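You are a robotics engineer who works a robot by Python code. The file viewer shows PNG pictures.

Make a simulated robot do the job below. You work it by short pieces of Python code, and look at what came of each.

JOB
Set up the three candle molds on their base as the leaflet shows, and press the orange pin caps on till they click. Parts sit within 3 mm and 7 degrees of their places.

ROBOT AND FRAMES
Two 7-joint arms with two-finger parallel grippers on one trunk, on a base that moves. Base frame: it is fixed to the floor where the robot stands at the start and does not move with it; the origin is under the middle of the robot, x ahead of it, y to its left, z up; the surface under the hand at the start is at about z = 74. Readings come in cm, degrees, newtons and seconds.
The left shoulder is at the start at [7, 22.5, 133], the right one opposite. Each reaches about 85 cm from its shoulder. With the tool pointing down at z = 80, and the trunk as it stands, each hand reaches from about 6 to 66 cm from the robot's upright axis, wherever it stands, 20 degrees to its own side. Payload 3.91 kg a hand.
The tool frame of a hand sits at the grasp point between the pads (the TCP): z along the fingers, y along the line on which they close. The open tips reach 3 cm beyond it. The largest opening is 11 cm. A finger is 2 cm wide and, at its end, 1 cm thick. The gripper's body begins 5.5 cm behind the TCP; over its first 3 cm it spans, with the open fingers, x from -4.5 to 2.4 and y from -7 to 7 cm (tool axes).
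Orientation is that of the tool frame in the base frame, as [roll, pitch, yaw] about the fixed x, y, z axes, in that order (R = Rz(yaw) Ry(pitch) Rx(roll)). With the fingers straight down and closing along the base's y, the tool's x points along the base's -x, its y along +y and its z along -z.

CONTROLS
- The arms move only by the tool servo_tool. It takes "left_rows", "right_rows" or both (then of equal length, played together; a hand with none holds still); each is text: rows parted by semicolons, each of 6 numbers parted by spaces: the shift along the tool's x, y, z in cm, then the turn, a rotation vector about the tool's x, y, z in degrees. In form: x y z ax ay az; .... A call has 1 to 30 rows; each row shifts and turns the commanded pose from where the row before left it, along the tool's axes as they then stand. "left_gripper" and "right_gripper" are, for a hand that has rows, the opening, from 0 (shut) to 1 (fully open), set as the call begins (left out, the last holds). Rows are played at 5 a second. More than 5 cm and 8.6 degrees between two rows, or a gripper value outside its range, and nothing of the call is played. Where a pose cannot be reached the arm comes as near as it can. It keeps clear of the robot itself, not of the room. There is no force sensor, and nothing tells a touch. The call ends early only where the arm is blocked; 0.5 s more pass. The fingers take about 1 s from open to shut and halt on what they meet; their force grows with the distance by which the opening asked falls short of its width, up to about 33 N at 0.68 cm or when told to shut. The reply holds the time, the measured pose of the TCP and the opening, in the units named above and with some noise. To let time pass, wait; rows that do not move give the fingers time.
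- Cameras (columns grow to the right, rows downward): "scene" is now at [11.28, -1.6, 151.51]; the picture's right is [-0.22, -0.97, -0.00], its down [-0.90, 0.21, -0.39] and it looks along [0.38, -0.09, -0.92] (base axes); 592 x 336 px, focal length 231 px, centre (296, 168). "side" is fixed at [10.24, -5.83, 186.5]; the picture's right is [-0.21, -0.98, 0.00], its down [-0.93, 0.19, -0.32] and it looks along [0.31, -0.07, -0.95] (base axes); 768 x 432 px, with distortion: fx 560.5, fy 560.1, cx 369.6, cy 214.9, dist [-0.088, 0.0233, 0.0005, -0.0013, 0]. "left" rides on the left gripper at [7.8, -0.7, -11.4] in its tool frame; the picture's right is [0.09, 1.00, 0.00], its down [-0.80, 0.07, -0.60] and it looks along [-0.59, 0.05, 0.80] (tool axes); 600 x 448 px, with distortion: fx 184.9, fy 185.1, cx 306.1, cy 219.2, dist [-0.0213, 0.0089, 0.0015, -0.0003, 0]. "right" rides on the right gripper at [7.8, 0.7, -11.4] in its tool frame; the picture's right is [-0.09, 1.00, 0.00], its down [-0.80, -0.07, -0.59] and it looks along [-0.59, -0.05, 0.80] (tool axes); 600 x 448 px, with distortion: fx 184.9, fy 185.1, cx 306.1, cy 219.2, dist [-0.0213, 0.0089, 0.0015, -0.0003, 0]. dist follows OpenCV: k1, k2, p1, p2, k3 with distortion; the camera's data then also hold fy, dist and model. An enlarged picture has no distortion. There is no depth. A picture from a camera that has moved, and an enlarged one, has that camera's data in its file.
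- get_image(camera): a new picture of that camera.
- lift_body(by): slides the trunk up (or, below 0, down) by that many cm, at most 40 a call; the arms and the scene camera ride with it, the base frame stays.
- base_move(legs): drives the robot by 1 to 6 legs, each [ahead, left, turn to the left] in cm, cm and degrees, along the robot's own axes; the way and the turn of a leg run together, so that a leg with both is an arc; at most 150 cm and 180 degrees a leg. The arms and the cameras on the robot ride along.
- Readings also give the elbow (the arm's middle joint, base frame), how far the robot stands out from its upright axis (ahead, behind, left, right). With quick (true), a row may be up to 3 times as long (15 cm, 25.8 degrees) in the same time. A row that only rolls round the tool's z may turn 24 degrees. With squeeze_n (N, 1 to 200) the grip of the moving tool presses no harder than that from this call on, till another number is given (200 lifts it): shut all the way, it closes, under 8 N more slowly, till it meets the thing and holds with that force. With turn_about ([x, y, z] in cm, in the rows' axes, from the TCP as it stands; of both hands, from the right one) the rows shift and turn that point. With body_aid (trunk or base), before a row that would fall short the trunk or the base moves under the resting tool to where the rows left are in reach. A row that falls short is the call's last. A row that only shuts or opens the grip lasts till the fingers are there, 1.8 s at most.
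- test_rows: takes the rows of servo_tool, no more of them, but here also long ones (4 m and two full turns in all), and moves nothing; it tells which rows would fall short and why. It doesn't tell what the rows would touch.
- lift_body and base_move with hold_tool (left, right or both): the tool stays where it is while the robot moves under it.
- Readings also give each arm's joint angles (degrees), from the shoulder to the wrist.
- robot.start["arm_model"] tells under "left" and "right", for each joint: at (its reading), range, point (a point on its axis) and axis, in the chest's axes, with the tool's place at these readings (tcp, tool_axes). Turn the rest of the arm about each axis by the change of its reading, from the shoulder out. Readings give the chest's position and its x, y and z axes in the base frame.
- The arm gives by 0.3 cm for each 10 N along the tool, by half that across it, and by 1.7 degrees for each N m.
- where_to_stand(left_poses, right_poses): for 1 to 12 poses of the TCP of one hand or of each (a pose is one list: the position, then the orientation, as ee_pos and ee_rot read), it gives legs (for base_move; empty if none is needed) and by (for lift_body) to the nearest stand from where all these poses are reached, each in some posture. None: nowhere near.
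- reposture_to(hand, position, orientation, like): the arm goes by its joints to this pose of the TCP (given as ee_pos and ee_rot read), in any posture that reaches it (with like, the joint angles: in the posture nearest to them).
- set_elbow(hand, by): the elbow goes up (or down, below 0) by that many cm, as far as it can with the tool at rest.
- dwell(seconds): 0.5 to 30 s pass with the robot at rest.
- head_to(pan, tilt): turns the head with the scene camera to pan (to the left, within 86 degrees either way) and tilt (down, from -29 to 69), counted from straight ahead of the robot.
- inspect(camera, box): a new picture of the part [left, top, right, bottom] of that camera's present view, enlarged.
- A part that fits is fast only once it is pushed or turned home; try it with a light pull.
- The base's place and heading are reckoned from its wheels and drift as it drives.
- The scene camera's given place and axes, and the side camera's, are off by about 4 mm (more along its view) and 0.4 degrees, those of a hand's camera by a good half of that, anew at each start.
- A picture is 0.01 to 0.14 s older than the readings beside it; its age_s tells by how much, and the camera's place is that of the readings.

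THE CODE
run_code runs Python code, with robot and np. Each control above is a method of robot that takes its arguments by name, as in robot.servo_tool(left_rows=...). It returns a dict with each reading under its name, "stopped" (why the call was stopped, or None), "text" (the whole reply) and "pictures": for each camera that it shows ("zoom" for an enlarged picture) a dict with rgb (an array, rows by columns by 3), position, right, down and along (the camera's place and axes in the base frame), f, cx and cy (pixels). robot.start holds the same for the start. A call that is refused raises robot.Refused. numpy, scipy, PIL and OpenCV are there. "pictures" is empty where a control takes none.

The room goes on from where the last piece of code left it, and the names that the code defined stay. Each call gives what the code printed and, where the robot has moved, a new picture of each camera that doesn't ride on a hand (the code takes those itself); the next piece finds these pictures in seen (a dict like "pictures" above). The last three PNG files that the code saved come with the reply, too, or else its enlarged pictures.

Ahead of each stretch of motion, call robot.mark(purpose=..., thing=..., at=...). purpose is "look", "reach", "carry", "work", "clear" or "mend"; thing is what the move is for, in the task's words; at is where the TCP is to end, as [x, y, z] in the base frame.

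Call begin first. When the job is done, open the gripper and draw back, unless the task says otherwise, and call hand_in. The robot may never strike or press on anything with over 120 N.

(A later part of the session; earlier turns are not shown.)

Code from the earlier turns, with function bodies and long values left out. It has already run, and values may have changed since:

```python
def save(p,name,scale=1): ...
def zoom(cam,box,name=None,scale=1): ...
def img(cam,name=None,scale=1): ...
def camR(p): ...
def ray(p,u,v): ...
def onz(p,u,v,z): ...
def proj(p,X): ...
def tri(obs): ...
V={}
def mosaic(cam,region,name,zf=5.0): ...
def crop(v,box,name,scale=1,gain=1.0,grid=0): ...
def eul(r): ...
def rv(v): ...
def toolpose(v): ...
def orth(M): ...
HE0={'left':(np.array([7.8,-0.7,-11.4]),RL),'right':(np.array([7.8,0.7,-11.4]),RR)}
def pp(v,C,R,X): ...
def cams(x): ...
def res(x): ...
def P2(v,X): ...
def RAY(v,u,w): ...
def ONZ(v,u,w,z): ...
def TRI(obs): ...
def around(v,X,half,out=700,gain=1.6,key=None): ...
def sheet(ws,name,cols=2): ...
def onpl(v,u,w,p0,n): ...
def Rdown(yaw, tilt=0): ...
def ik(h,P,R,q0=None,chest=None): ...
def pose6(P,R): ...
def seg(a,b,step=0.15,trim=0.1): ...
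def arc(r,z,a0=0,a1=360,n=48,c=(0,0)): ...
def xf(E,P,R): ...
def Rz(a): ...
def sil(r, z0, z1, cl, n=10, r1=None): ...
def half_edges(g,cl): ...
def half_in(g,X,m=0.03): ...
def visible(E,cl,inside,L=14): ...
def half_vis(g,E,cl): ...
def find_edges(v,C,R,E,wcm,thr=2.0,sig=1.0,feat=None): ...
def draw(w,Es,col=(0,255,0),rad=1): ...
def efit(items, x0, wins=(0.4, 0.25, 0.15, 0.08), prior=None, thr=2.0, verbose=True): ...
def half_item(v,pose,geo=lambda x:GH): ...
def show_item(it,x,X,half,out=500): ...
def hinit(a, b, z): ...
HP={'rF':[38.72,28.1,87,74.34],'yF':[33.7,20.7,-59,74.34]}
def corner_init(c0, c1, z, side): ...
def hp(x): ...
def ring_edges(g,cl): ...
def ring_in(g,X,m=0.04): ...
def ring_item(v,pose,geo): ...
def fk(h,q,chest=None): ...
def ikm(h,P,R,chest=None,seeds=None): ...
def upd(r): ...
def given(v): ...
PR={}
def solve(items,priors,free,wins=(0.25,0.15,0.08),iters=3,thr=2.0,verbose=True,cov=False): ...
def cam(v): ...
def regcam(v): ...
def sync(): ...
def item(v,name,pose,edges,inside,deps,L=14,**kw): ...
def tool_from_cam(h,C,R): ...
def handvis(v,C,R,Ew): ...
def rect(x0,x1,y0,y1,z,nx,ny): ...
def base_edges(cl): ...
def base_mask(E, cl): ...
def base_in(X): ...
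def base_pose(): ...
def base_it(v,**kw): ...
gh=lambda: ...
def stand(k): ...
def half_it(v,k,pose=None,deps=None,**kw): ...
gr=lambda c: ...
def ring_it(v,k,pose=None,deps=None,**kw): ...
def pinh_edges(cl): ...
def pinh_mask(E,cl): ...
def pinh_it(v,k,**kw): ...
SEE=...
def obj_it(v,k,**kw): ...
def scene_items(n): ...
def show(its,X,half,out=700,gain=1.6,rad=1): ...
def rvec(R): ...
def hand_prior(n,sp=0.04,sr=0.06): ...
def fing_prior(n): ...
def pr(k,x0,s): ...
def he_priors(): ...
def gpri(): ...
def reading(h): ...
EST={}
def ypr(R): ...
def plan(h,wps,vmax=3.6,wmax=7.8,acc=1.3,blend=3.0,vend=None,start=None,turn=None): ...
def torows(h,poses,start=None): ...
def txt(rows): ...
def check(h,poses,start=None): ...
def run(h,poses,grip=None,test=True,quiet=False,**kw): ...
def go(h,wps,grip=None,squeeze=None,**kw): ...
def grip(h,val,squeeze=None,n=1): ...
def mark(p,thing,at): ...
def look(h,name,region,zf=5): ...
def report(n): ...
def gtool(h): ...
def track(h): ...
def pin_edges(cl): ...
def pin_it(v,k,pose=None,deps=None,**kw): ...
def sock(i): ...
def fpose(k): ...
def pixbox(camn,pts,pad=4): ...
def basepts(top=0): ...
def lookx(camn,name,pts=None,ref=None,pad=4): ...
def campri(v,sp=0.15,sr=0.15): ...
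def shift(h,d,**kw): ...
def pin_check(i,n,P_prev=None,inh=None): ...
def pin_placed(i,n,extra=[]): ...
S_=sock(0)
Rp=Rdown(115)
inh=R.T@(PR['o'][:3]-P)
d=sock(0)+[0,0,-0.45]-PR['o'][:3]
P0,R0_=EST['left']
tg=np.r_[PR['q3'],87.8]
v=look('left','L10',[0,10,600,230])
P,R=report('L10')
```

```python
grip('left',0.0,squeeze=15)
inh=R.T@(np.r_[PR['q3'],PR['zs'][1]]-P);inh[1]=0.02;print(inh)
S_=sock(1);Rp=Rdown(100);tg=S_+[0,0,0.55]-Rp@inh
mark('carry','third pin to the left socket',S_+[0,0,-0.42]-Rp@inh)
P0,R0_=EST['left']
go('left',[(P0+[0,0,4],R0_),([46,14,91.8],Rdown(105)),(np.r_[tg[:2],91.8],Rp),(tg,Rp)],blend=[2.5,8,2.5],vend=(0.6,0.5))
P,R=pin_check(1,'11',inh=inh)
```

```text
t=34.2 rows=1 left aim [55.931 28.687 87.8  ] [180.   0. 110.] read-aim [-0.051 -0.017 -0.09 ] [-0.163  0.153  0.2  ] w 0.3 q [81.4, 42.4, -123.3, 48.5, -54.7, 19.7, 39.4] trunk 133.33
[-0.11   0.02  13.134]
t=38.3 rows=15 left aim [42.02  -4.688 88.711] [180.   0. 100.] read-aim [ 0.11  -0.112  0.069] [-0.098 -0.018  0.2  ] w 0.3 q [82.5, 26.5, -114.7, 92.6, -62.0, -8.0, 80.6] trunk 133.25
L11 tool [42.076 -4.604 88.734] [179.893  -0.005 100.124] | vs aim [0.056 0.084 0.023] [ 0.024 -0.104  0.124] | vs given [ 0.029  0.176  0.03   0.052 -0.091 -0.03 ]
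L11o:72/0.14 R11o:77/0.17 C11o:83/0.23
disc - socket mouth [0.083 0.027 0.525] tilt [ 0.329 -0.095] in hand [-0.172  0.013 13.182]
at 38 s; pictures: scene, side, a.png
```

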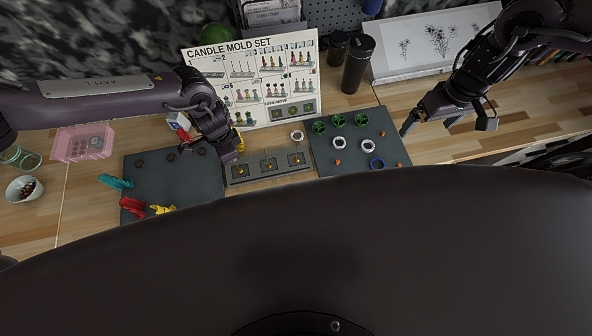

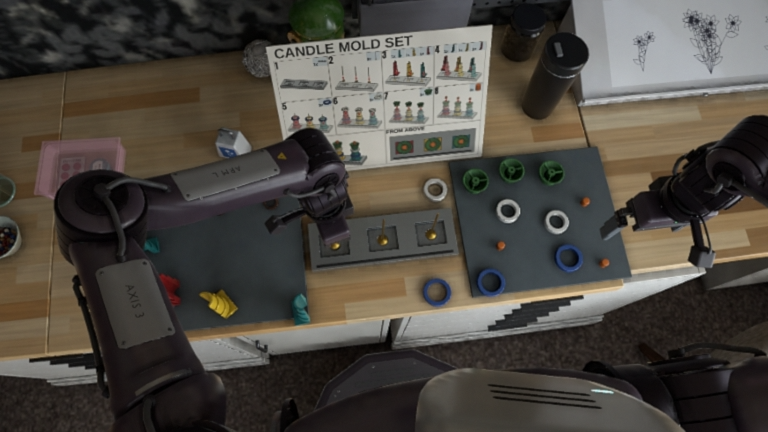

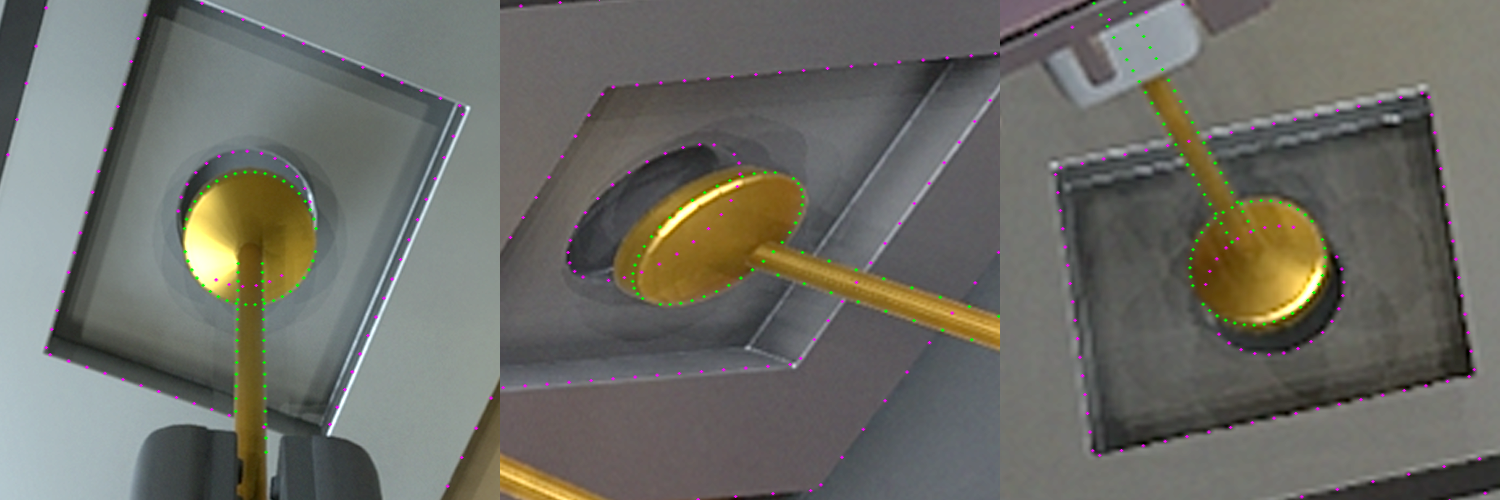

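```python
inh=R.T@(PR['o'][:3]-P)
d=sock(1)+[0,0,-0.45]-PR['o'][:3];print(d)
P0,R0_=EST['left']
run('left',[(P0+[d[0],d[1],-0.2],R0_),(P0+[d[0],d[1],-0.6],R0_),(P0+d,R0_)])
P,R=pin_check(1,'12',inh=inh)
```

```text
[-0.083 -0.027 -0.975]
t=39.2 rows=3 left aim [41.937 -4.716 87.736] [180.   0. 100.] read-aim [ 0.163 -0.164  0.004] [-0.   0.   0.2] w 0.3 q [81.3, 25.9, -115.1, 91.3, -61.1, -8.5, 80.1] trunk 133.26
L12 tool [42.039 -4.694 87.77 ] [180.027  -0.152 100.119] | vs aim [0.102 0.022 0.035] [0.145 0.053 0.119] | vs given [ 0.07   0.143 -0.182  0.05  -0.097  0.011]
L12o:73/0.14 R12o:81/0.19 C12o:81/0.26
disc - socket mouth [ 0.024 -0.04  -0.398] tilt [ 0.374 -0.241] in hand [-0.181  0.025 13.14 ]
at 39 s; pictures: scene, side, a.png
```

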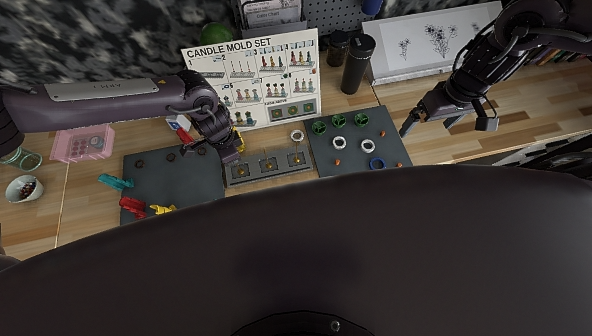

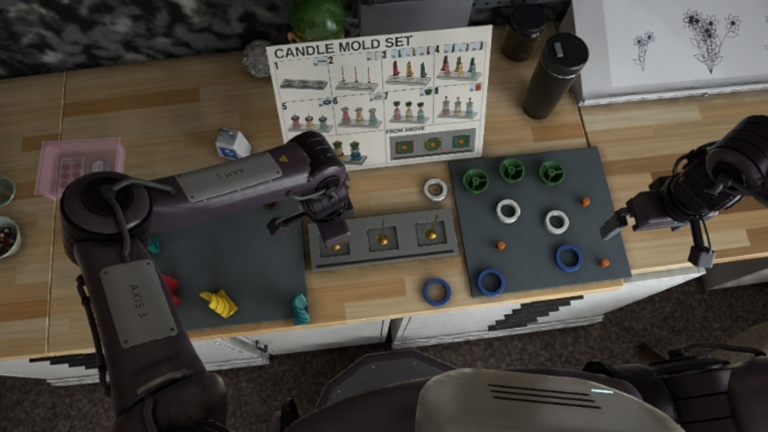

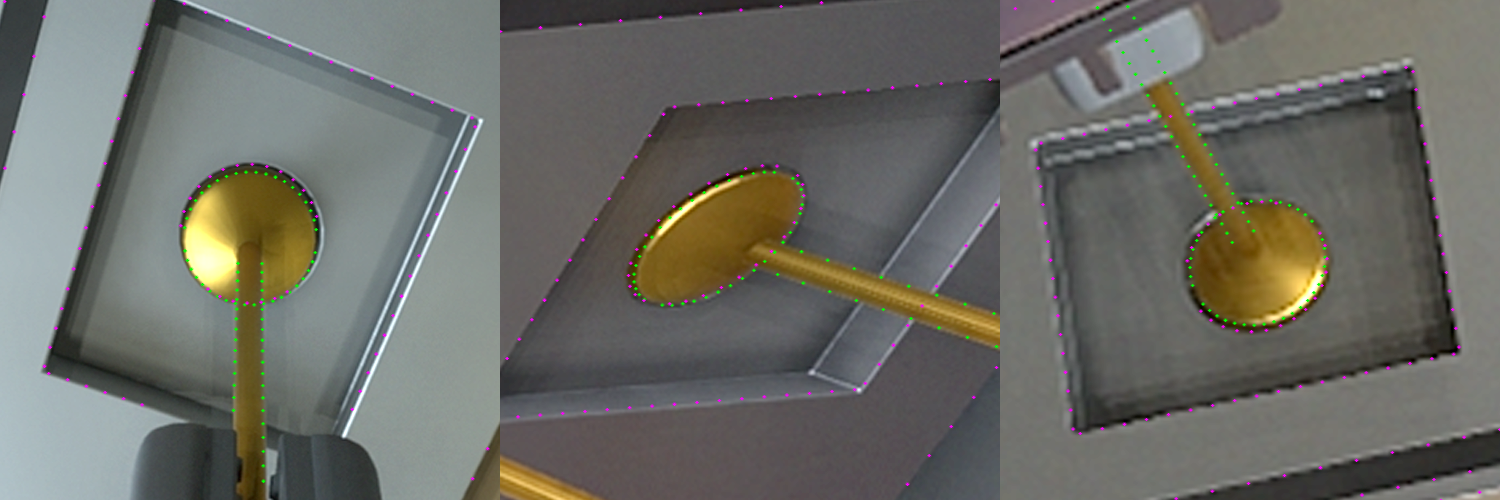

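```python
mark('clear','third pin',EST['left'][0]+[0,0,5])
grip('left',0.5)
def half_grasp(k,off):
    P,R=stand(k)();return P+R@[off,0,7.87+3.0],Rdown(PR[k][2])
P0,R0_=EST['left'];tg,Rg=half_grasp('rB',0.6);tg=tg-[0.07,0.05,-0.05]
mark('reach','red mold half',tg)
go('left',[(np.r_[P0[:2],94],R0_),(np.r_[tg[:2],93],Rg),(tg,Rg)],blend=[2.5,3])
def half_pre(k,n,see):
    v=look('left','L'+n,[0,10,600,240]);SEE['L'+n]=see+' '+k
    solve(scene_items('L'+n),[campri(v,.15,.1)],['cam_L'+n],wins=(0.4,0.25,0.15,0.08));sync();P,R=report('L'+n)
    Ph,Rh=stand(k)();print('half top in tool',R.T@(Ph+[0,0,9]-P),'yaw diff',ypr(R)[2]-PR[k][2])
    sheet([show([half_it(v,k)],Ph+[0,0,6],7,700)],'a.png',1);return P,R
P,R=half_pre('rB','13','yB')
pin_placed(1,'13')
```

```text
t=40.2 rows=1 left aim [41.937 -4.716 87.736] [180.   0. 100.] read-aim [ 0.033 -0.074 -0.056] [-0.035  0.197  0.1  ] w 5.45 q [81.3, 25.8, -115.1, 91.1, -61.2, -8.4, 80.0] trunk 133.25
t=42.9 rows=12 left aim [57.461  9.939 85.447] [180.      0.     73.772] read-aim [-0.101  0.001 -0.177] [-0.248 -0.137  0.229] w 5.45 q [82.0, 25.0, -125.1, 53.9, -53.1, 15.2, 25.3] trunk 132.49
L13base:0/0 L13yB:0/0 L13rB:252/0.2
L13 tool [57.472  9.928 85.227] [179.757   0.126  73.901] | vs aim [ 0.011 -0.012 -0.22 ] [-0.189 -0.198  0.13 ] | vs given [ 0.199 -0.016 -0.195 -0.1   -0.204 -0.034]
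half top in tool [-0.521  0.031  1.701] yaw diff 0.12954641424390445
R13o:85/0.18 C13o:104/0.18
disc - socket mouth [ 0.001 -0.018 -0.408] tilt [0.135 0.029]
at 43 s; pictures: scene, side, a.png, b.png
```

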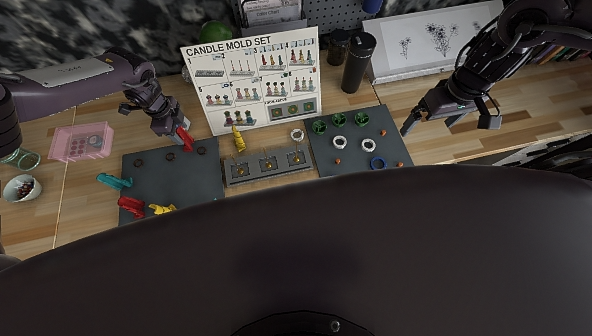

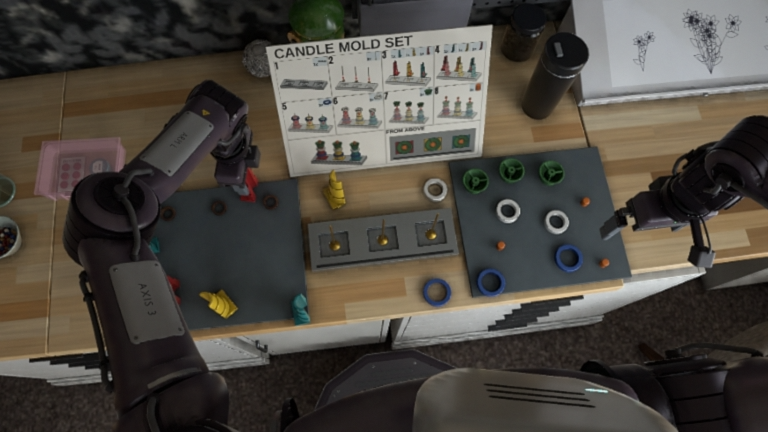

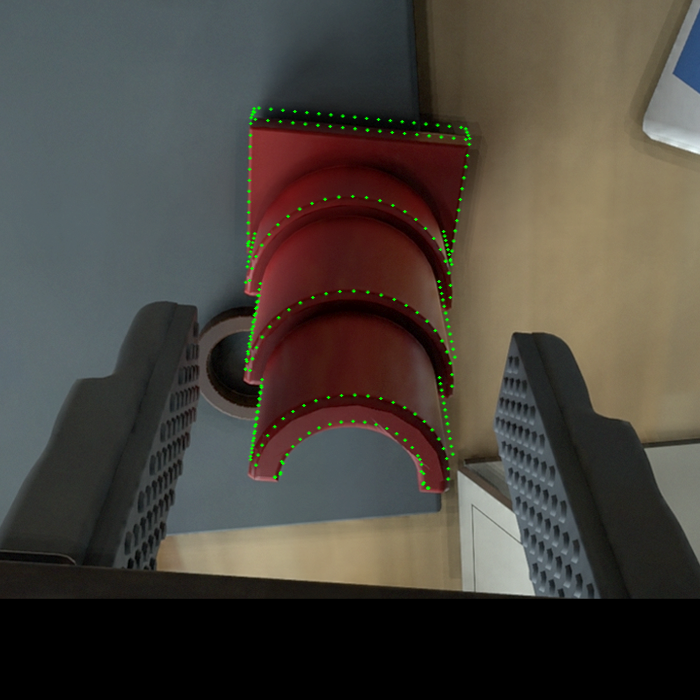

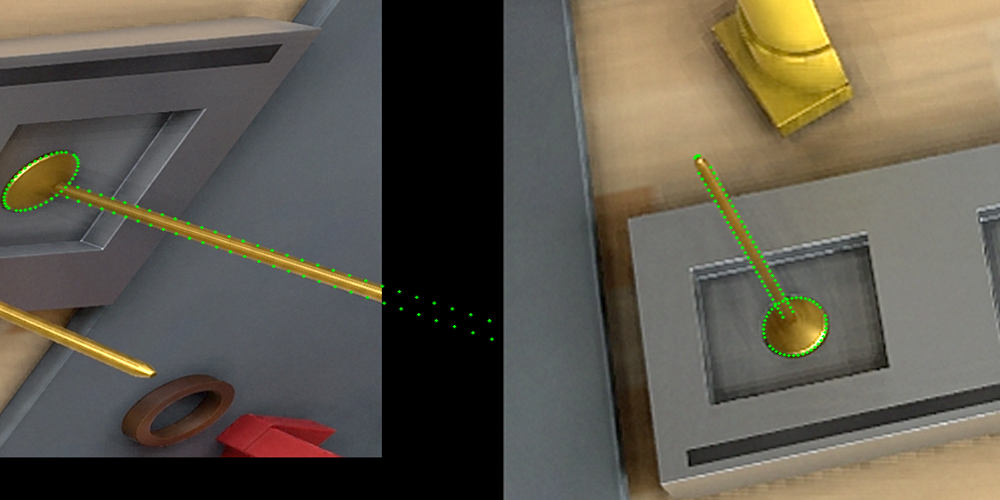

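```python
def hold_edges(cl):
    r,L,ro,ri,h=PR['gp'];return np.vstack([arc(ro,h,n=40),arc(ro,0,n=40)])
def hold_it(v,k,**kw): return item(v,k,stand(k),hold_edges,None,[k,'zs','gp'],mask=pinh_mask,**kw)
def chroma(im):
    s=im.sum(2,keepdims=True)+25;return (im+8)/s*400
def reset(v):
    h=v['cam'];P,R=v['aim'];d=PR['he_'+h];v['C']=P+R@(HE0[h][0]+d[:3]);v['R']=R@HE0[h][1]@rv(d[3:]);regcam(v)
v=V['L13'];reset(v)
its=[half_it(v,'rB',feat=chroma),hold_it(v,'p2'),hold_it(v,'p1'),hold_it(v,'p3'),half_it(v,'tL',feat=chroma)]
w0=show(its,[57,14,78],14,700)
solve(its,[campri(v,.15,.15)],['cam_L13'],wins=(0.5,0.3,0.2,0.1));sync();P,R=report('L13')
sheet([w0,show(its,[57,14,78],14,700)],'a.png');sheet([show(its[:1],[57.5,10,80],5,1000)],'b.png',1)
```

```text
L13rB:264/0.24 L13p2:40/0.25 L13p1:20/0.21 L13p3:0/0 L13tL:0/0
L13 tool [57.563 10.118 85.378] [179.928   0.159  73.763] | vs aim [ 0.102  0.178 -0.069] [-0.173 -0.025 -0.009] | vs given [ 0.29   0.174 -0.044 -0.085 -0.031 -0.173]
at 43 s; pictures: a.png, b.png
```

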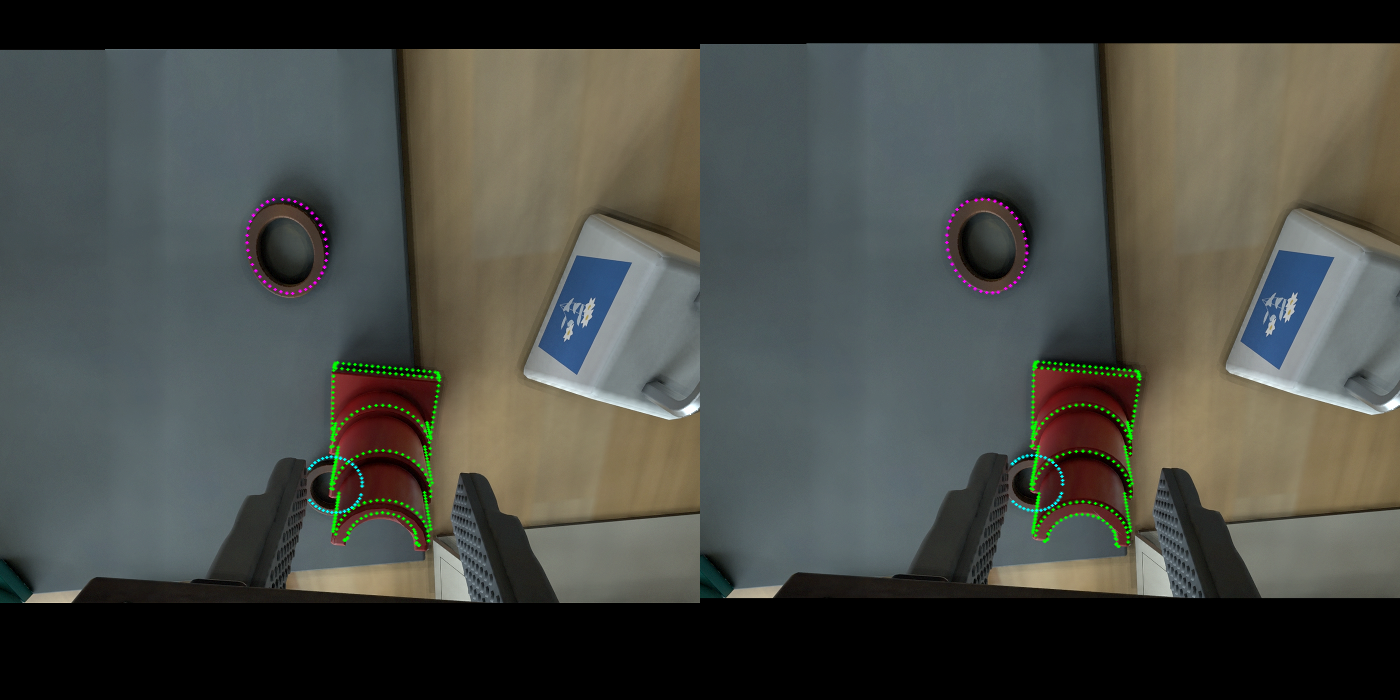

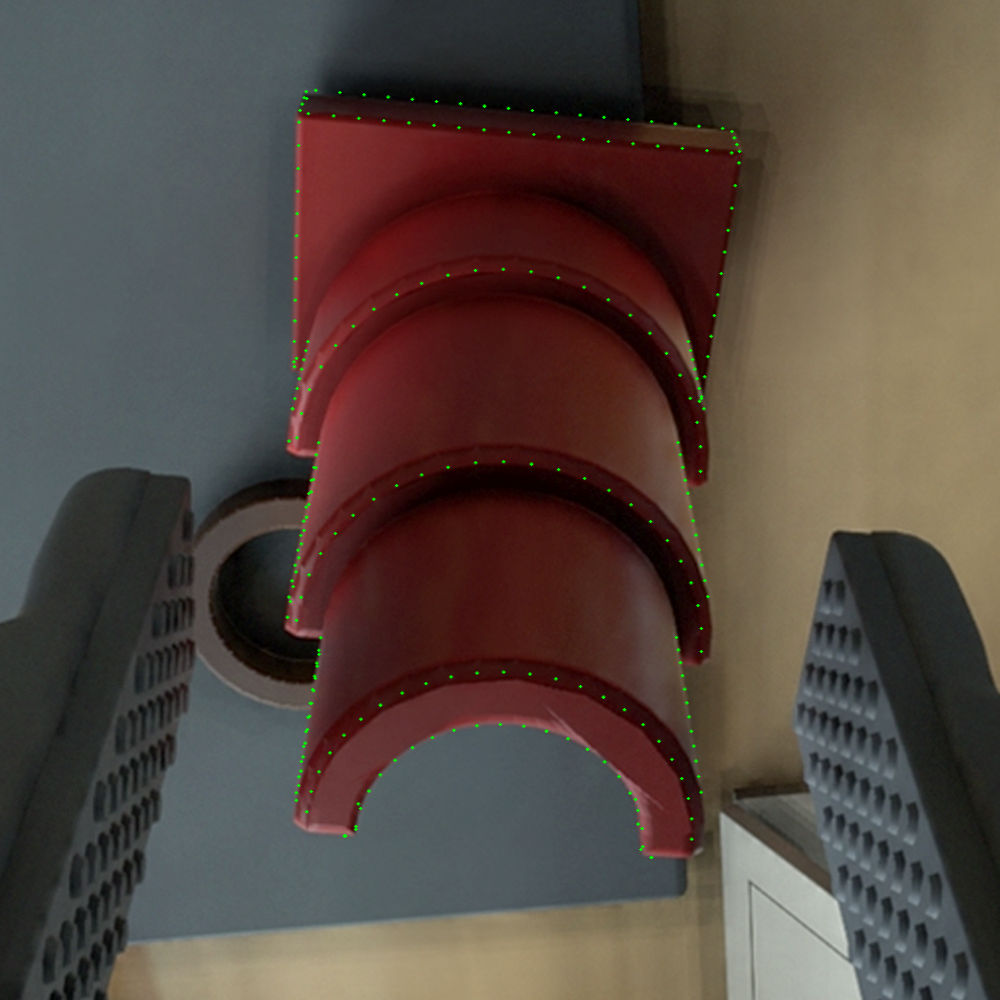

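```python
GK=['fw','fl','fh','ri','r1','r2','r3','z1','z2','z3','ch','cz','bi','bz']
PR['gh']=np.array([2.49,2.99,1.0,1.15,2.35,2.0,1.65,3.5,7.5,10.5,0.15,0.15,0.03,0.03])
def half_edges(g,cl):
    fw,fl,fh,ri,r1,r2,r3,z1,z2,z3,ch,cz,bi,bz=[g[k] for k in GK]
    E=[]
    for z,i in((bz,bi),(fh,0)):
        E+=[seg([0,-fw+i,z],[fl-i,-fw+i,z],14),seg([0,fw-i,z],[fl-i,fw-i,z],14),seg([fl-i,-fw+i,z],[fl-i,fw-i,z],22)]
    for s in(1,-1):
        E+=[seg([0,s*ri,0],[0,s*fw,0],6),seg([0,s*fw,0],[0,s*fw,fh],4),seg([fl,s*fw,0],[fl,s*fw,fh],4),seg([0,s*ri,0],[0,s*ri,z3],30),
            seg([0,s*r1,fh+.1],[0,s*r1,z1-cz],8),seg([0,s*r2,z1+.1],[0,s*r2,z2-cz],12),seg([0,s*r3,z2+.1],[0,s*r3,z3-cz],12),seg([0,s*ri,z3],[0,s*(r3-ch),z3],4,0.06)]
    E+=[arc(ri,z3,-85,85,30),arc(ri,0,-85,85,16)]
    for r,z in((r1,z1),(r2,z2),(r3,z3)): E+=[arc(r-ch,z,-85,85,18),arc(r,z-cz,-85,85,18)]
    E+=[sil(r1,fh+.1,z1-.2,cl,8),sil(r2,z1+.1,z2-.2,cl,12),sil(r3,z2+.1,z3-.2,cl,14)]
    return np.vstack(E)
def half_in(g,X,m=0.02):
    x,y,z=X[...,0],X[...,1],X[...,2];r=np.hypot(x,y);ins=(z<g['fh']-m)&(x<g['fl']-m-.04)&(abs(y)<g['fw']-m-.04)
    for rr,zz in((g['r1'],g['z1']),(g['r2'],g['z2']),(g['r3'],g['z3'])): ins=ins|((z<zz-m)&(r<rr-m)&((rr-r)/g['ch']+(zz-z)/g['cz']>1.2))
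    return (x>m)&(r>g['ri']+m)&(z>m)&ins
SEE['L13']='rB'
hv=[(n,k) for n in('L0','R0','S0','C0','L1','R1','L2','L3','L5','L10','L13') for k in SEE[n].split() if k in HP]
its=[half_it(V[n],k,wt=1 if n=='L13' else .25) for n,k in hv]+[hold_it(V['L13'],'p2'),hold_it(V['L13'],'p1')]
g0=PR['gh'].copy();z0=PR['zs'].copy()
sd=solve(its,[pr('gh',g0,0.05),campri(V['L13'],.1,.1),pr('zs',z0,.1)],['gh','zs','cam_L13']+list(HP),wins=(0.1,0.07,0.05,0.04),cov=True,verbose=False);sync()
print(dict(zip(GK,PR['gh'].round(3))),PR['zs']);P,R=report('L13')
Ph,Rh=stand('rB')();print('half top in tool',R.T@(Ph+[0,0,9]-P),'yaw diff',ypr(R)[2]-PR['rB'][2])
sheet([show([half_it(V['L13'],'rB')],[57.5,10,80],5,1000,gain=2.2)],'b.png',1)
```

```text
{'fw': np.float64(2.491), 'fl': np.float64(2.976), 'fh': np.float64(1.049), 'ri': np.float64(1.149), 'r1': np.float64(2.347), 'r2': np.float64(1.998), 'r3': np.float64(1.644), 'z1': np.float64(3.425), 'z2': np.float64(7.423), 'z3': np.float64(10.507), 'ch': np.float64(0.12), 'cz': np.float64(0.166), 'bi': np.float64(-0.016), 'bz': np.float64(0.146)} [73.744 74.526]
L13 tool [57.558 10.1   85.331] [179.941   0.089  73.779] | vs aim [ 0.097  0.16  -0.116] [-0.102 -0.032  0.007] | vs given [ 0.285  0.156 -0.091 -0.014 -0.037 -0.157]
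half top in tool [-0.721  0.005  1.806] yaw diff -0.2683862517482254
at 43 s; pictures: b.png
```

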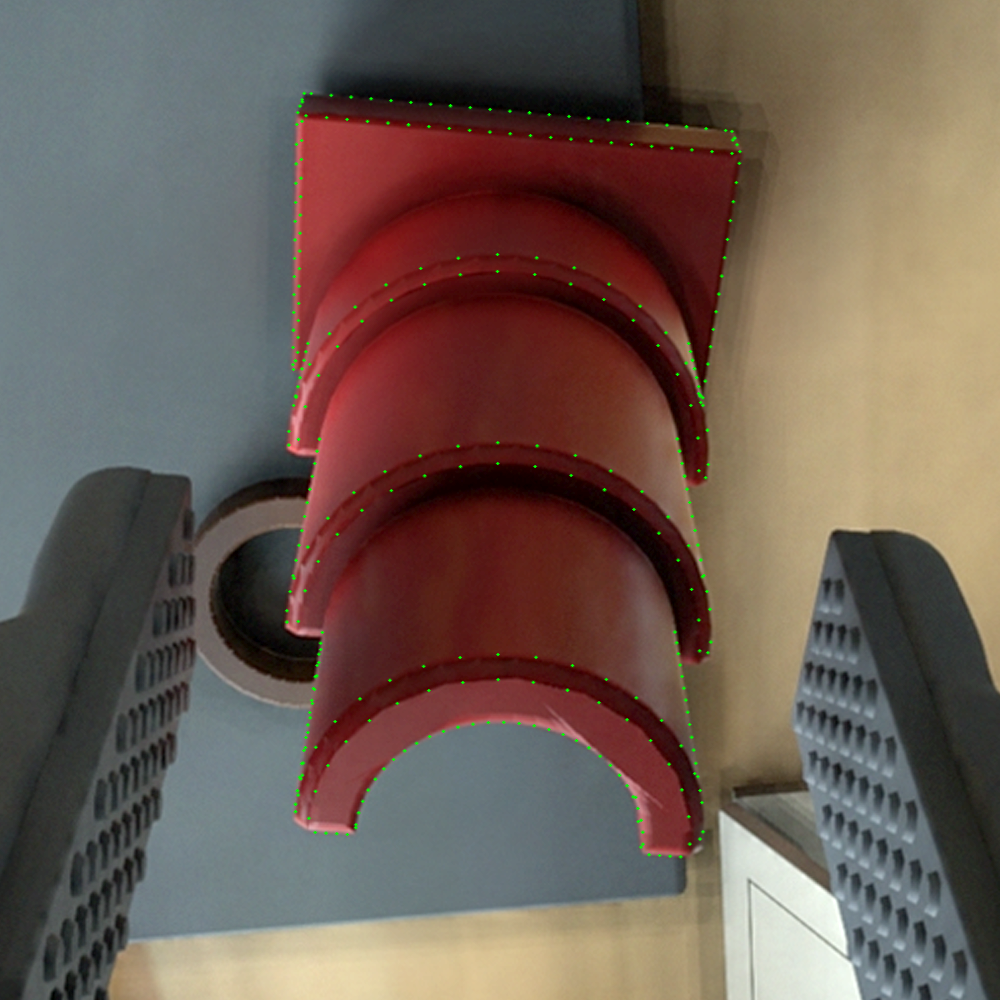

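```python
def inhand(P,R,Po,Ro): return R.T@(Po-P),R.T@Ro
def tool_for(IH,Po,Ro): R=Ro@IH[1].T;return Po-R@IH[0],R
def half_goal(i,side,dy=0.0,dz=0.0):   # side -1: right half, +1: left half; dy>0 is outward
    P,R=base_pose();return sock(i)+R@[0,side*dy,0]+[0,0,dz],R@Rz(90*side)
grip('left',0.0,squeeze=20)
IH=inhand(P,R,*stand('rB')())
Pg,Rg=tool_for(IH,*half_goal(1,-1,-0.15,1.25));print(Pg,ypr(Rg))
P0,R0_=EST['left']
mark('carry','red mold half to the left pocket',tool_for(IH,*half_goal(1,-1,0.04,0))[0])
wps=[(P0+[0,0,4],R0_),([53,6,101.5],Rdown(10)),(np.r_[Pg[:2],101.5],Rg),(Pg,Rg)]
ps=plan('left',wps,blend=[3,5,2.0],vend=(0.7,0.7),wmax=8.3,vmax=4.0);print(len(ps),check('left',ps))
for p,r_ in ps: print((p+r_@IH[0]).round(1),round(ypr(r_)[2]))
```

```text
t=44.3 rows=1 left aim [57.461  9.939 85.447] [180.      0.     73.772] read-aim [ 0.069  0.101 -0.117] [0.028 0.096 0.228] w 3.24 q [82.0, 24.5, -125.3, 53.1, -53.5, 15.6, 25.1] trunk 132.49
[42.013 -5.366 87.082] [179.941   0.089 -95.132]
29 every row is in reach
[57.3  9.3 75.3] 74
[57.2  9.2 77.3] 74
[56.9  9.  79.5] 69
[56.2  8.5 81. ] 61
[55.6  8.1 82.6] 53
[54.9  7.7 84.1] 45
[54.3  7.2 85.6] 37
[53.7  6.8 87.2] 29
[53.1  6.4 88.7] 21
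[52.4  5.9 89.9] 12
[51.7  5.3 90.6] 4
[50.9  4.6 90.7] -4
[50.   3.8 90.7] -12
[49.2  3.  90.7] -20
[48.4  2.2 90.7] -28
[47.6  1.4 90.7] -36
[46.8  0.6 90.7] -44
[46.1 -0.2 90.7] -52
[45.3 -1.  90.7] -60
[44.5 -1.8 90.7] -68
[43.8 -2.7 90.7] -77
[43.  -3.5 90.7] -85
[42.3 -4.4 90.6] -93
[42.1 -4.6 87.4] -95
[42.1 -4.6 83.5] -95
[42.1 -4.6 80.1] -95
[42.1 -4.6 77.8] -95
[42.1 -4.6 76.8] -95
[42.1 -4.6 76.3] -95
at 44 s; pictures: scene, side
```

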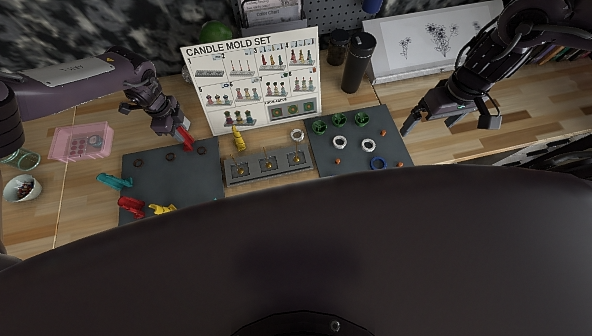

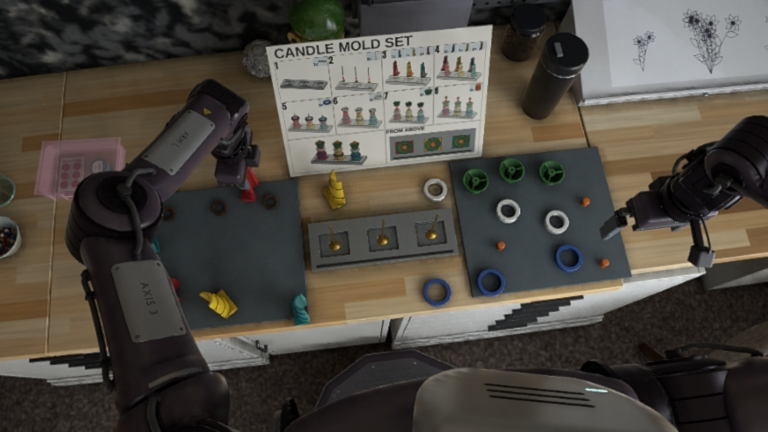

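```python
def half_carry_wps(IH,i,side,mid=None,pre=25,dy=-0.15):
    P0,R0_=EST['left'];Po,Ro=half_goal(i,side,dy,1.25);Pg,Rg=tool_for(IH,Po,Ro)
    a=tool_for(IH,np.r_[Po[:2],90.6],Ro@Rz(pre));b=tool_for(IH,np.r_[Po[:2],90.6-max(2.5,abs(pre)/5)],Ro)
    return [(P0+[0,0,3.5],R0_)]+(mid or [])+[a,b,(Pg,Rg)]
wps=half_carry_wps(IH,1,-1,[([52,5,101.5],Rdown(8))],30)
ps=plan('left',wps,blend=[3,5,1.5,1],vend=(0.7,0.7),wmax=8.4,vmax=4.0);print(len(ps))
for p,r_ in ps[-12:]: print((p+r_@IH[0]).round(1),round(ypr(r_)[2]))
run('left',ps)
def half_check(n,IH,i,side,others=('right','scene'),extra=[],show_=True,occ=None):
    v=look('left','L'+n,[60,0,560,240])
    pts=np.r_[basepts(),[sock(i)+[0,0,13]]];ws=[lookx(c,c[0].upper()+n if c!='scene' else 'C'+n,pts) for c in others]
    reset(v)
    solve([base_it(v)]+[obj_it(v,k) for k in extra],[campri(v,.2,.2)],['cam_L'+n],wins=(0.4,0.25,0.15,0.08))
    for w in ws: solve([base_it(w)],[campri(w)],['cam_'+w['name']],wins=(0.4,0.25,0.15,0.08),verbose=False)
    sync();P,R=report('L'+n)
    Po,Ro=P+R@IH[0],R@IH[1];yaw=ypr(Ro)[2];x0=np.r_[Po,rvec(Ro@Rz(-yaw))[:2],yaw];PR['o']=x0.copy()
    its=[half_it(w,'o',fpose('o'),['o'],feat=chroma) for w in [v]+ws]
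    solve(its,[pr('o',x0,[.3,.3,.2,1,1,2])],['o'],wins=(0.4,0.25,0.15),verbose=False)
    its=[half_it(w,'o',fpose('o'),['o']) for w in [v]+ws]
    solve(its,[pr('o',x0,[.3,.3,.2,1,1,2])],['o'],wins=(0.12,0.08,0.05))
    Po,Ro=fpose('o')();Pt,Rt=half_goal(i,side);Rb=base_pose()[1]
    IH2=inhand(P,R,Po,Ro)
    print('half - seat (base axes)',Rb.T@(Po-Pt),'rot',rvec(Rb.T@Ro@Rt.T@Rb),'| slip',IH2[0]-IH[0],rvec(IH2[1]@IH[1].T))
    if show_: sheet([show([it,base_it(it['v'])],Po+[0,0,3],6,500,gain=2) for it in its],'a.png',len(its))
    return P,R,Po,Ro,IH2
P,R,Po,Ro,IH=half_check('14',IH,1,-1,extra=['yB'])
```

```text
27
[45.2 -1.2 90.6] -39
[44.2 -2.3 90.6] -47
[43.2 -3.4 90.6] -56
[42.3 -4.4 90.5] -64
[42.1 -4.6 89.2] -72
[42.1 -4.6 87.5] -80
[42.1 -4.6 85.9] -89
[42.1 -4.6 83.6] -95
[42.1 -4.6 80.1] -95
[42.1 -4.6 77.9] -95
[42.1 -4.6 76.8] -95
[42.1 -4.6 76.3] -95
t=50.1 rows=27 left aim [42.013 -5.366 87.082] [179.941   0.089 -95.132] read-aim [ 0.017 -0.114 -0.082] [-0.085  0.049  0.232] w 3.24 q [87.6, 20.5, -125.7, 91.2, -53.4, -3.0, -109.6] trunk 133.01
L14base:169/0.09 L14yB:345/0.07
L14 tool [42.088 -5.54  86.998] [179.916  -0.141 -94.994] | vs aim [ 0.075 -0.174 -0.084] [-0.227  0.046  0.138] | vs given [ 0.064 -0.128  0.004 -0.165 -0.078  0.052]
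L14o:253/0.07 R14o:215/0.09 C14o:226/0.23
half - seat (base axes) [0.063 0.019 1.176] rot [0.213 0.147 0.225] | slip [-0.08   0.02  -0.013] [-0.122 -0.442 -0.087]
at 50 s; pictures: scene, side, a.png
```

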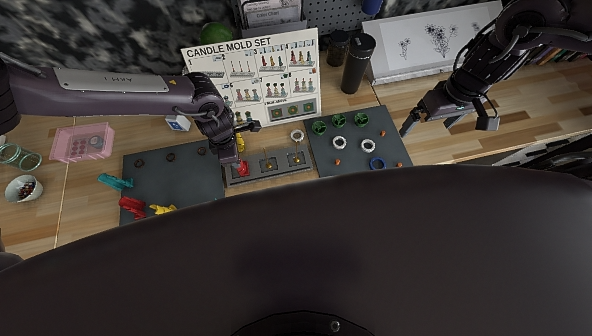

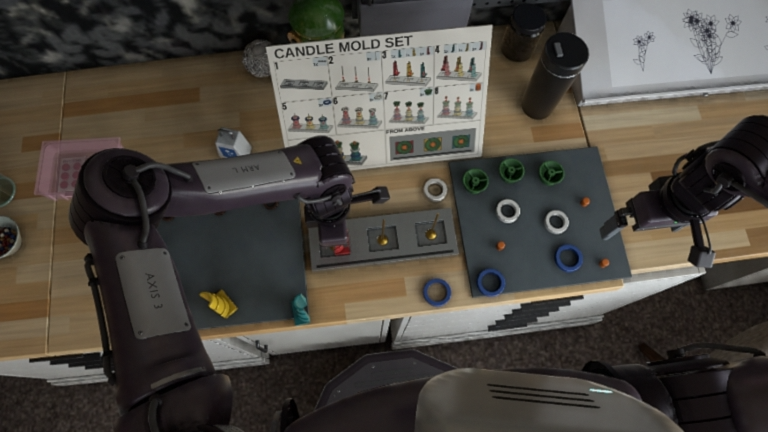

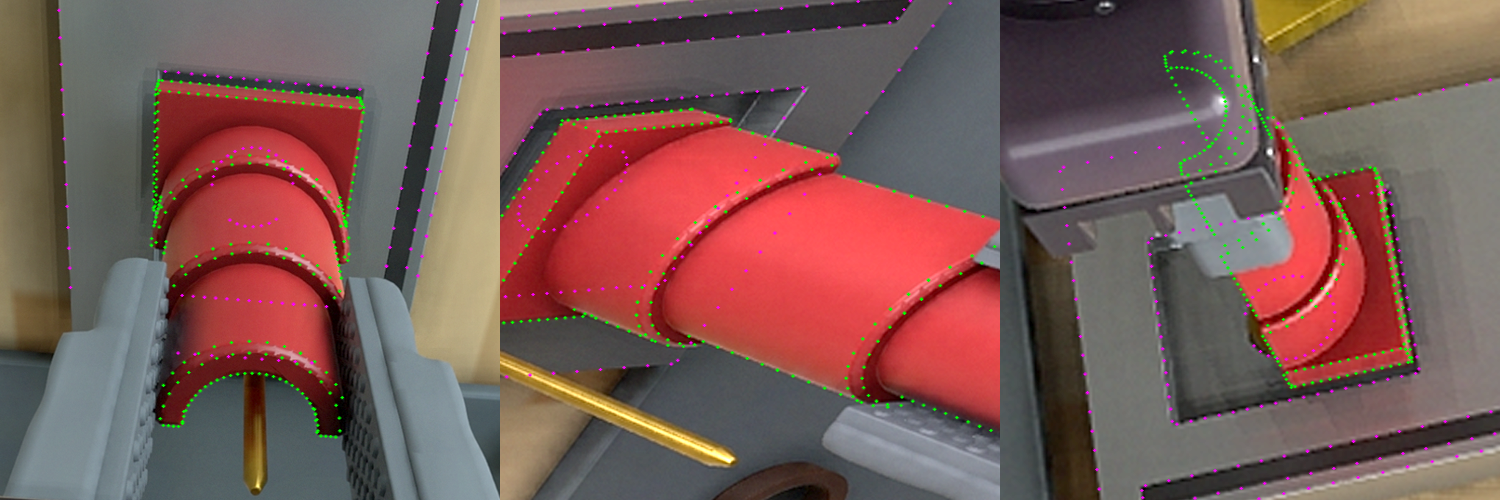

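```python
def via(h,Po,Ro,tgts):
    P,R=EST[h];out=[]
    for Pt,Rt in tgts: D=Rt@Ro.T;out.append((Pt+D@(P-Po),D@R))
    return out
run('left',via('left',Po,Ro,[half_goal(1,-1,-0.05,1.0),half_goal(1,-1,-0.05,0.65),half_goal(1,-1,0.02,0.3),half_goal(1,-1,0.07,0.08),half_goal(1,-1,0.07,-0.04)]))
P,R,Po,Ro,IH=half_check('15',IH,1,-1,extra=['yB'])
```

```text
t=51.4 rows=5 left aim [41.916 -5.407 85.869] [180.089  -0.123 -95.356] read-aim [ 0.004  0.017 -0.069] [0.039 0.187 0.456] w 3.24 q [86.2, 19.9, -126.2, 89.6, -52.3, -3.4, -110.2] trunk 133.0
L15base:207/0.11 L15yB:346/0.08
L15 tool [42.05  -5.556 85.851] [179.941  -0.168 -95.026] | vs aim [ 0.134 -0.149 -0.018] [-0.032  0.152  0.33 ] | vs given [ 0.135 -0.155 -0.051 -0.102 -0.029 -0.08 ]
L15o:223/0.09 R15o:226/0.15 C15o:228/0.53
half - seat (base axes) [ 0.035 -0.02   0.027] rot [ 0.098  0.086 -0.144] | slip [ 0.015 -0.004  0.001] [0.034 0.087 0.337]
at 51 s; pictures: scene, side, a.png
```

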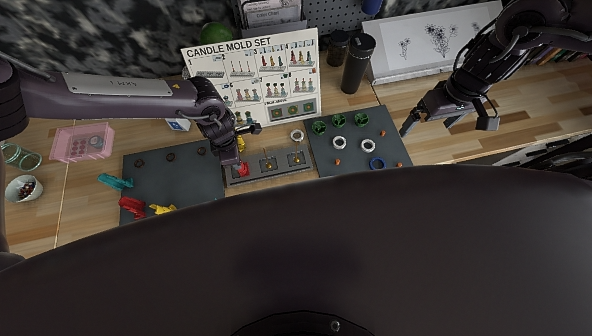

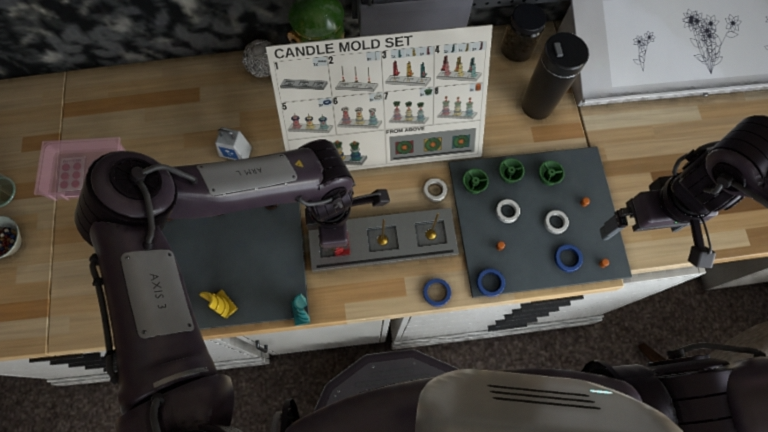

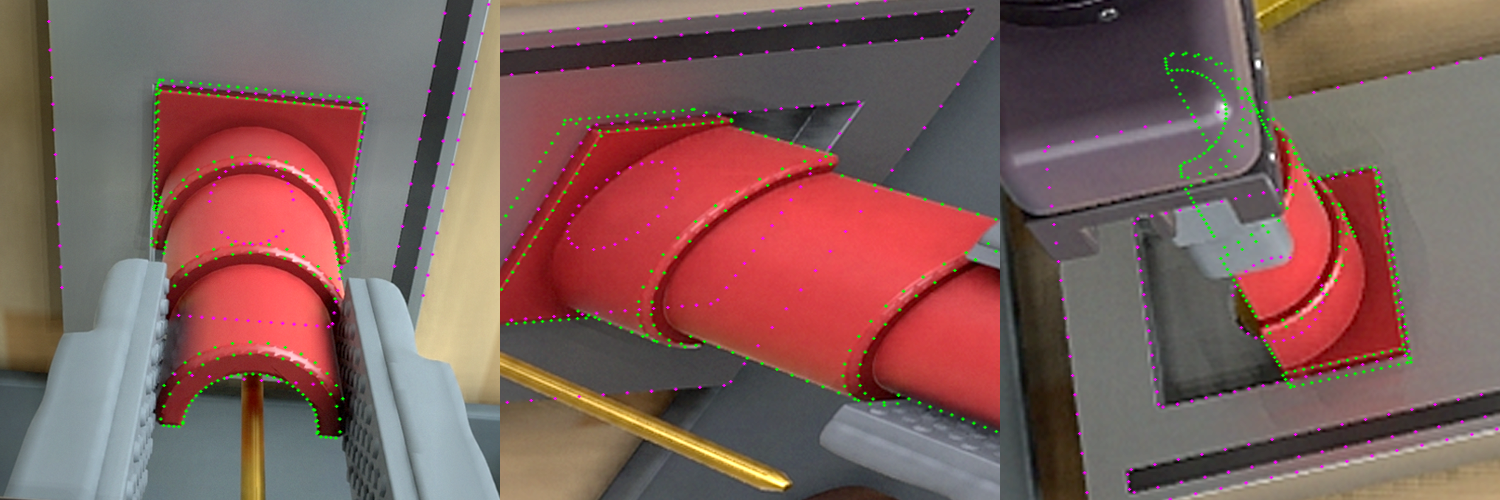

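```python
def half_pre(k,n,see):
    v=look('left','L'+n,[0,10,600,240]);reset(v)
    its=[half_it(v,k,feat=chroma)]+[base_it(v) if s=='base' else hold_it(v,s) if s[0]=='p' else obj_it(v,s,feat=chroma if s in HP else None) for s in see.split()]
    solve(its,[campri(v,.15,.15)],['cam_L'+n],wins=(0.5,0.3,0.2),verbose=False)
    its[0]=half_it(v,k)
    solve(its,[campri(v,.15,.15)],['cam_L'+n],wins=(0.12,0.08,0.05));sync();P,R=report('L'+n)
    Ph,Rh=stand(k)();print('half top in tool',R.T@(Ph+[0,0,9]-P),'yaw diff',ypr(R)[2]-PR[k][2],'tips above step',P[2]-3-Ph[2]-7.45)
    sheet([show([half_it(v,k)],Ph+[0,0,6],6,600)],'a.png',1);return P,R
mark('clear','red mold half',EST['left'][0]+[0,0,7])
grip('left',0.5)
P0,R0_=EST['left'];tg,Rg=half_grasp('yF',0.6);tg=tg-[0.07,0,0]
mark('reach','yellow mold half',tg)
go('left',[(np.r_[P0[:2],94.5],R0_),(np.r_[tg[:2],93],Rg),(tg,Rg)],blend=[2.5,3],vend=(0.8,0.5))
P,R=half_pre('yF','16','base tF')
```

```text
t=52.2 rows=1 left aim [41.916 -5.407 85.869] [180.089  -0.123 -95.356] read-aim [ 0.074 -0.043 -0.029] [0.031 0.087 0.056] w 5.51 q [86.2, 20.0, -126.4, 89.8, -52.0, -3.6, -110.5] trunk 132.99
t=56.2 rows=15 left aim [33.927 19.913 85.396] [180.      0.    -59.258] read-aim [ 0.103 -0.033 -0.176] [ 0.102 -0.172  0.058] w 5.51 q [80.9, 70.7, -124.2, 108.0, -49.2, -15.2, -111.5] trunk 132.97
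L16yF:318/0.07 L16base:0/0 L16tF:180/0.07
L16 tool [34.073 19.812 85.291] [180.072  -0.03  -59.108] | vs aim [ 0.146 -0.101 -0.105] [ 0.011 -0.077  0.149] | vs given [ 0.231 -0.028 -0.03   0.035  0.004  0.013]
half top in tool [-0.726  0.014  1.765] yaw diff 0.14946271713692028 tips above step 0.315053243310504
at 56 s; pictures: scene, side, a.png
```

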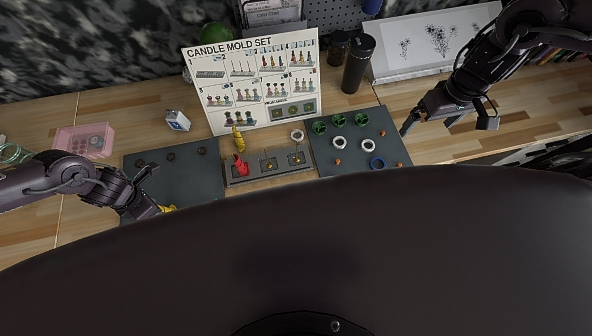

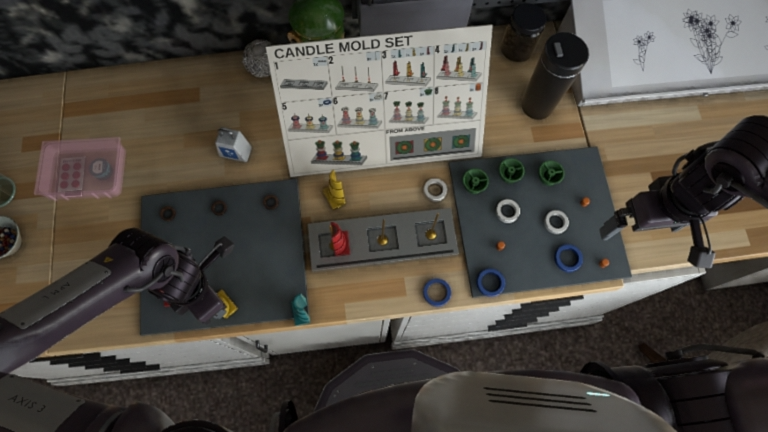

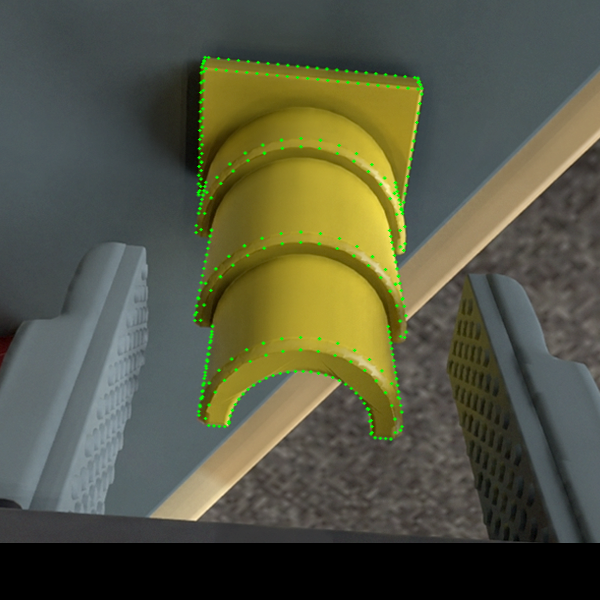

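```python
def errfit(h,names):
    A=[];b=[]
    for n in names:
        P,R=tool_from_cam(h,*cam(V[n]));Pa,Ra=V[n]['aim'];A.append(np.c_[np.eye(3),Ra[:,:2]]);b.append(P-Pa)
    A=np.vstack(A);b=np.concatenate(b);x=np.linalg.solve(A.T@A+0.05*np.eye(5),A.T@b);print('err model',x,'res',(b-A@x).reshape(-1,3).std(0));return x
EM={'left':errfit('left',['L%d'%i for i in range(3,17)])}
def comp(h,P,R): x=EM[h];return P-x[:3]-R[:,:2]@x[3:],R
grip('left',0.0,squeeze=20)
IH=inhand(P,R,*stand('yF')())
mark('carry','yellow mold half to the middle pocket',tool_for(IH,*half_goal(0,-1,0.04,0))[0])
wps=half_carry_wps(IH,0,-1,[([36,11,101.5],Rdown(-70))],8,-0.1)
wps=wps[:2]+[comp('left',*w) for w in wps[2:]]
ps=plan('left',wps,blend=[3,6,2.0,1],vend=(0.7,0.7),wmax=8.4,vmax=3.6);print(len(ps))
for p,r_ in ps: print((p+r_@IH[0]).round(1),round(ypr(r_)[2]))
```

```text
err model [ 0.1   -0.047 -0.02   0.094 -0.022] res [0.046 0.069 0.071]
t=58.2 rows=1 left aim [33.927 19.913 85.396] [180.      0.    -59.258] read-aim [-0.007 -0.133 -0.136] [ 0.068 -0.309  0.058] w 3.21 q [80.9, 70.9, -124.1, 108.2, -49.1, -15.3, -111.6] trunk 132.97
20
[33.5 20.5 75.3] -59
[33.6 20.3 77.3] -59
[33.9 19.1 80.2] -61
[34.4 17.  83.1] -64
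[34.9 15.  86. ] -66
[35.5 12.6 88.5] -69
[36.1  9.5 90.2] -71
[36.9  6.1 90.7] -74
[37.6  2.6 90.7] -76
[38.3 -0.9 90.7] -78
[39.  -4.4 90.7] -80
[39.7 -7.9 90.6] -82
[ 40.4 -11.4  90.6] -85
[ 41.1 -14.4  90. ] -88
[ 41.1 -14.5  87.2] -95
[ 41.1 -14.5  83.6] -95
[ 41.1 -14.5  80.2] -95
[ 41.1 -14.5  77.9] -95
[ 41.1 -14.5  76.8] -95
[ 41.1 -14.5  76.3] -95
at 58 s; pictures: scene, side
```

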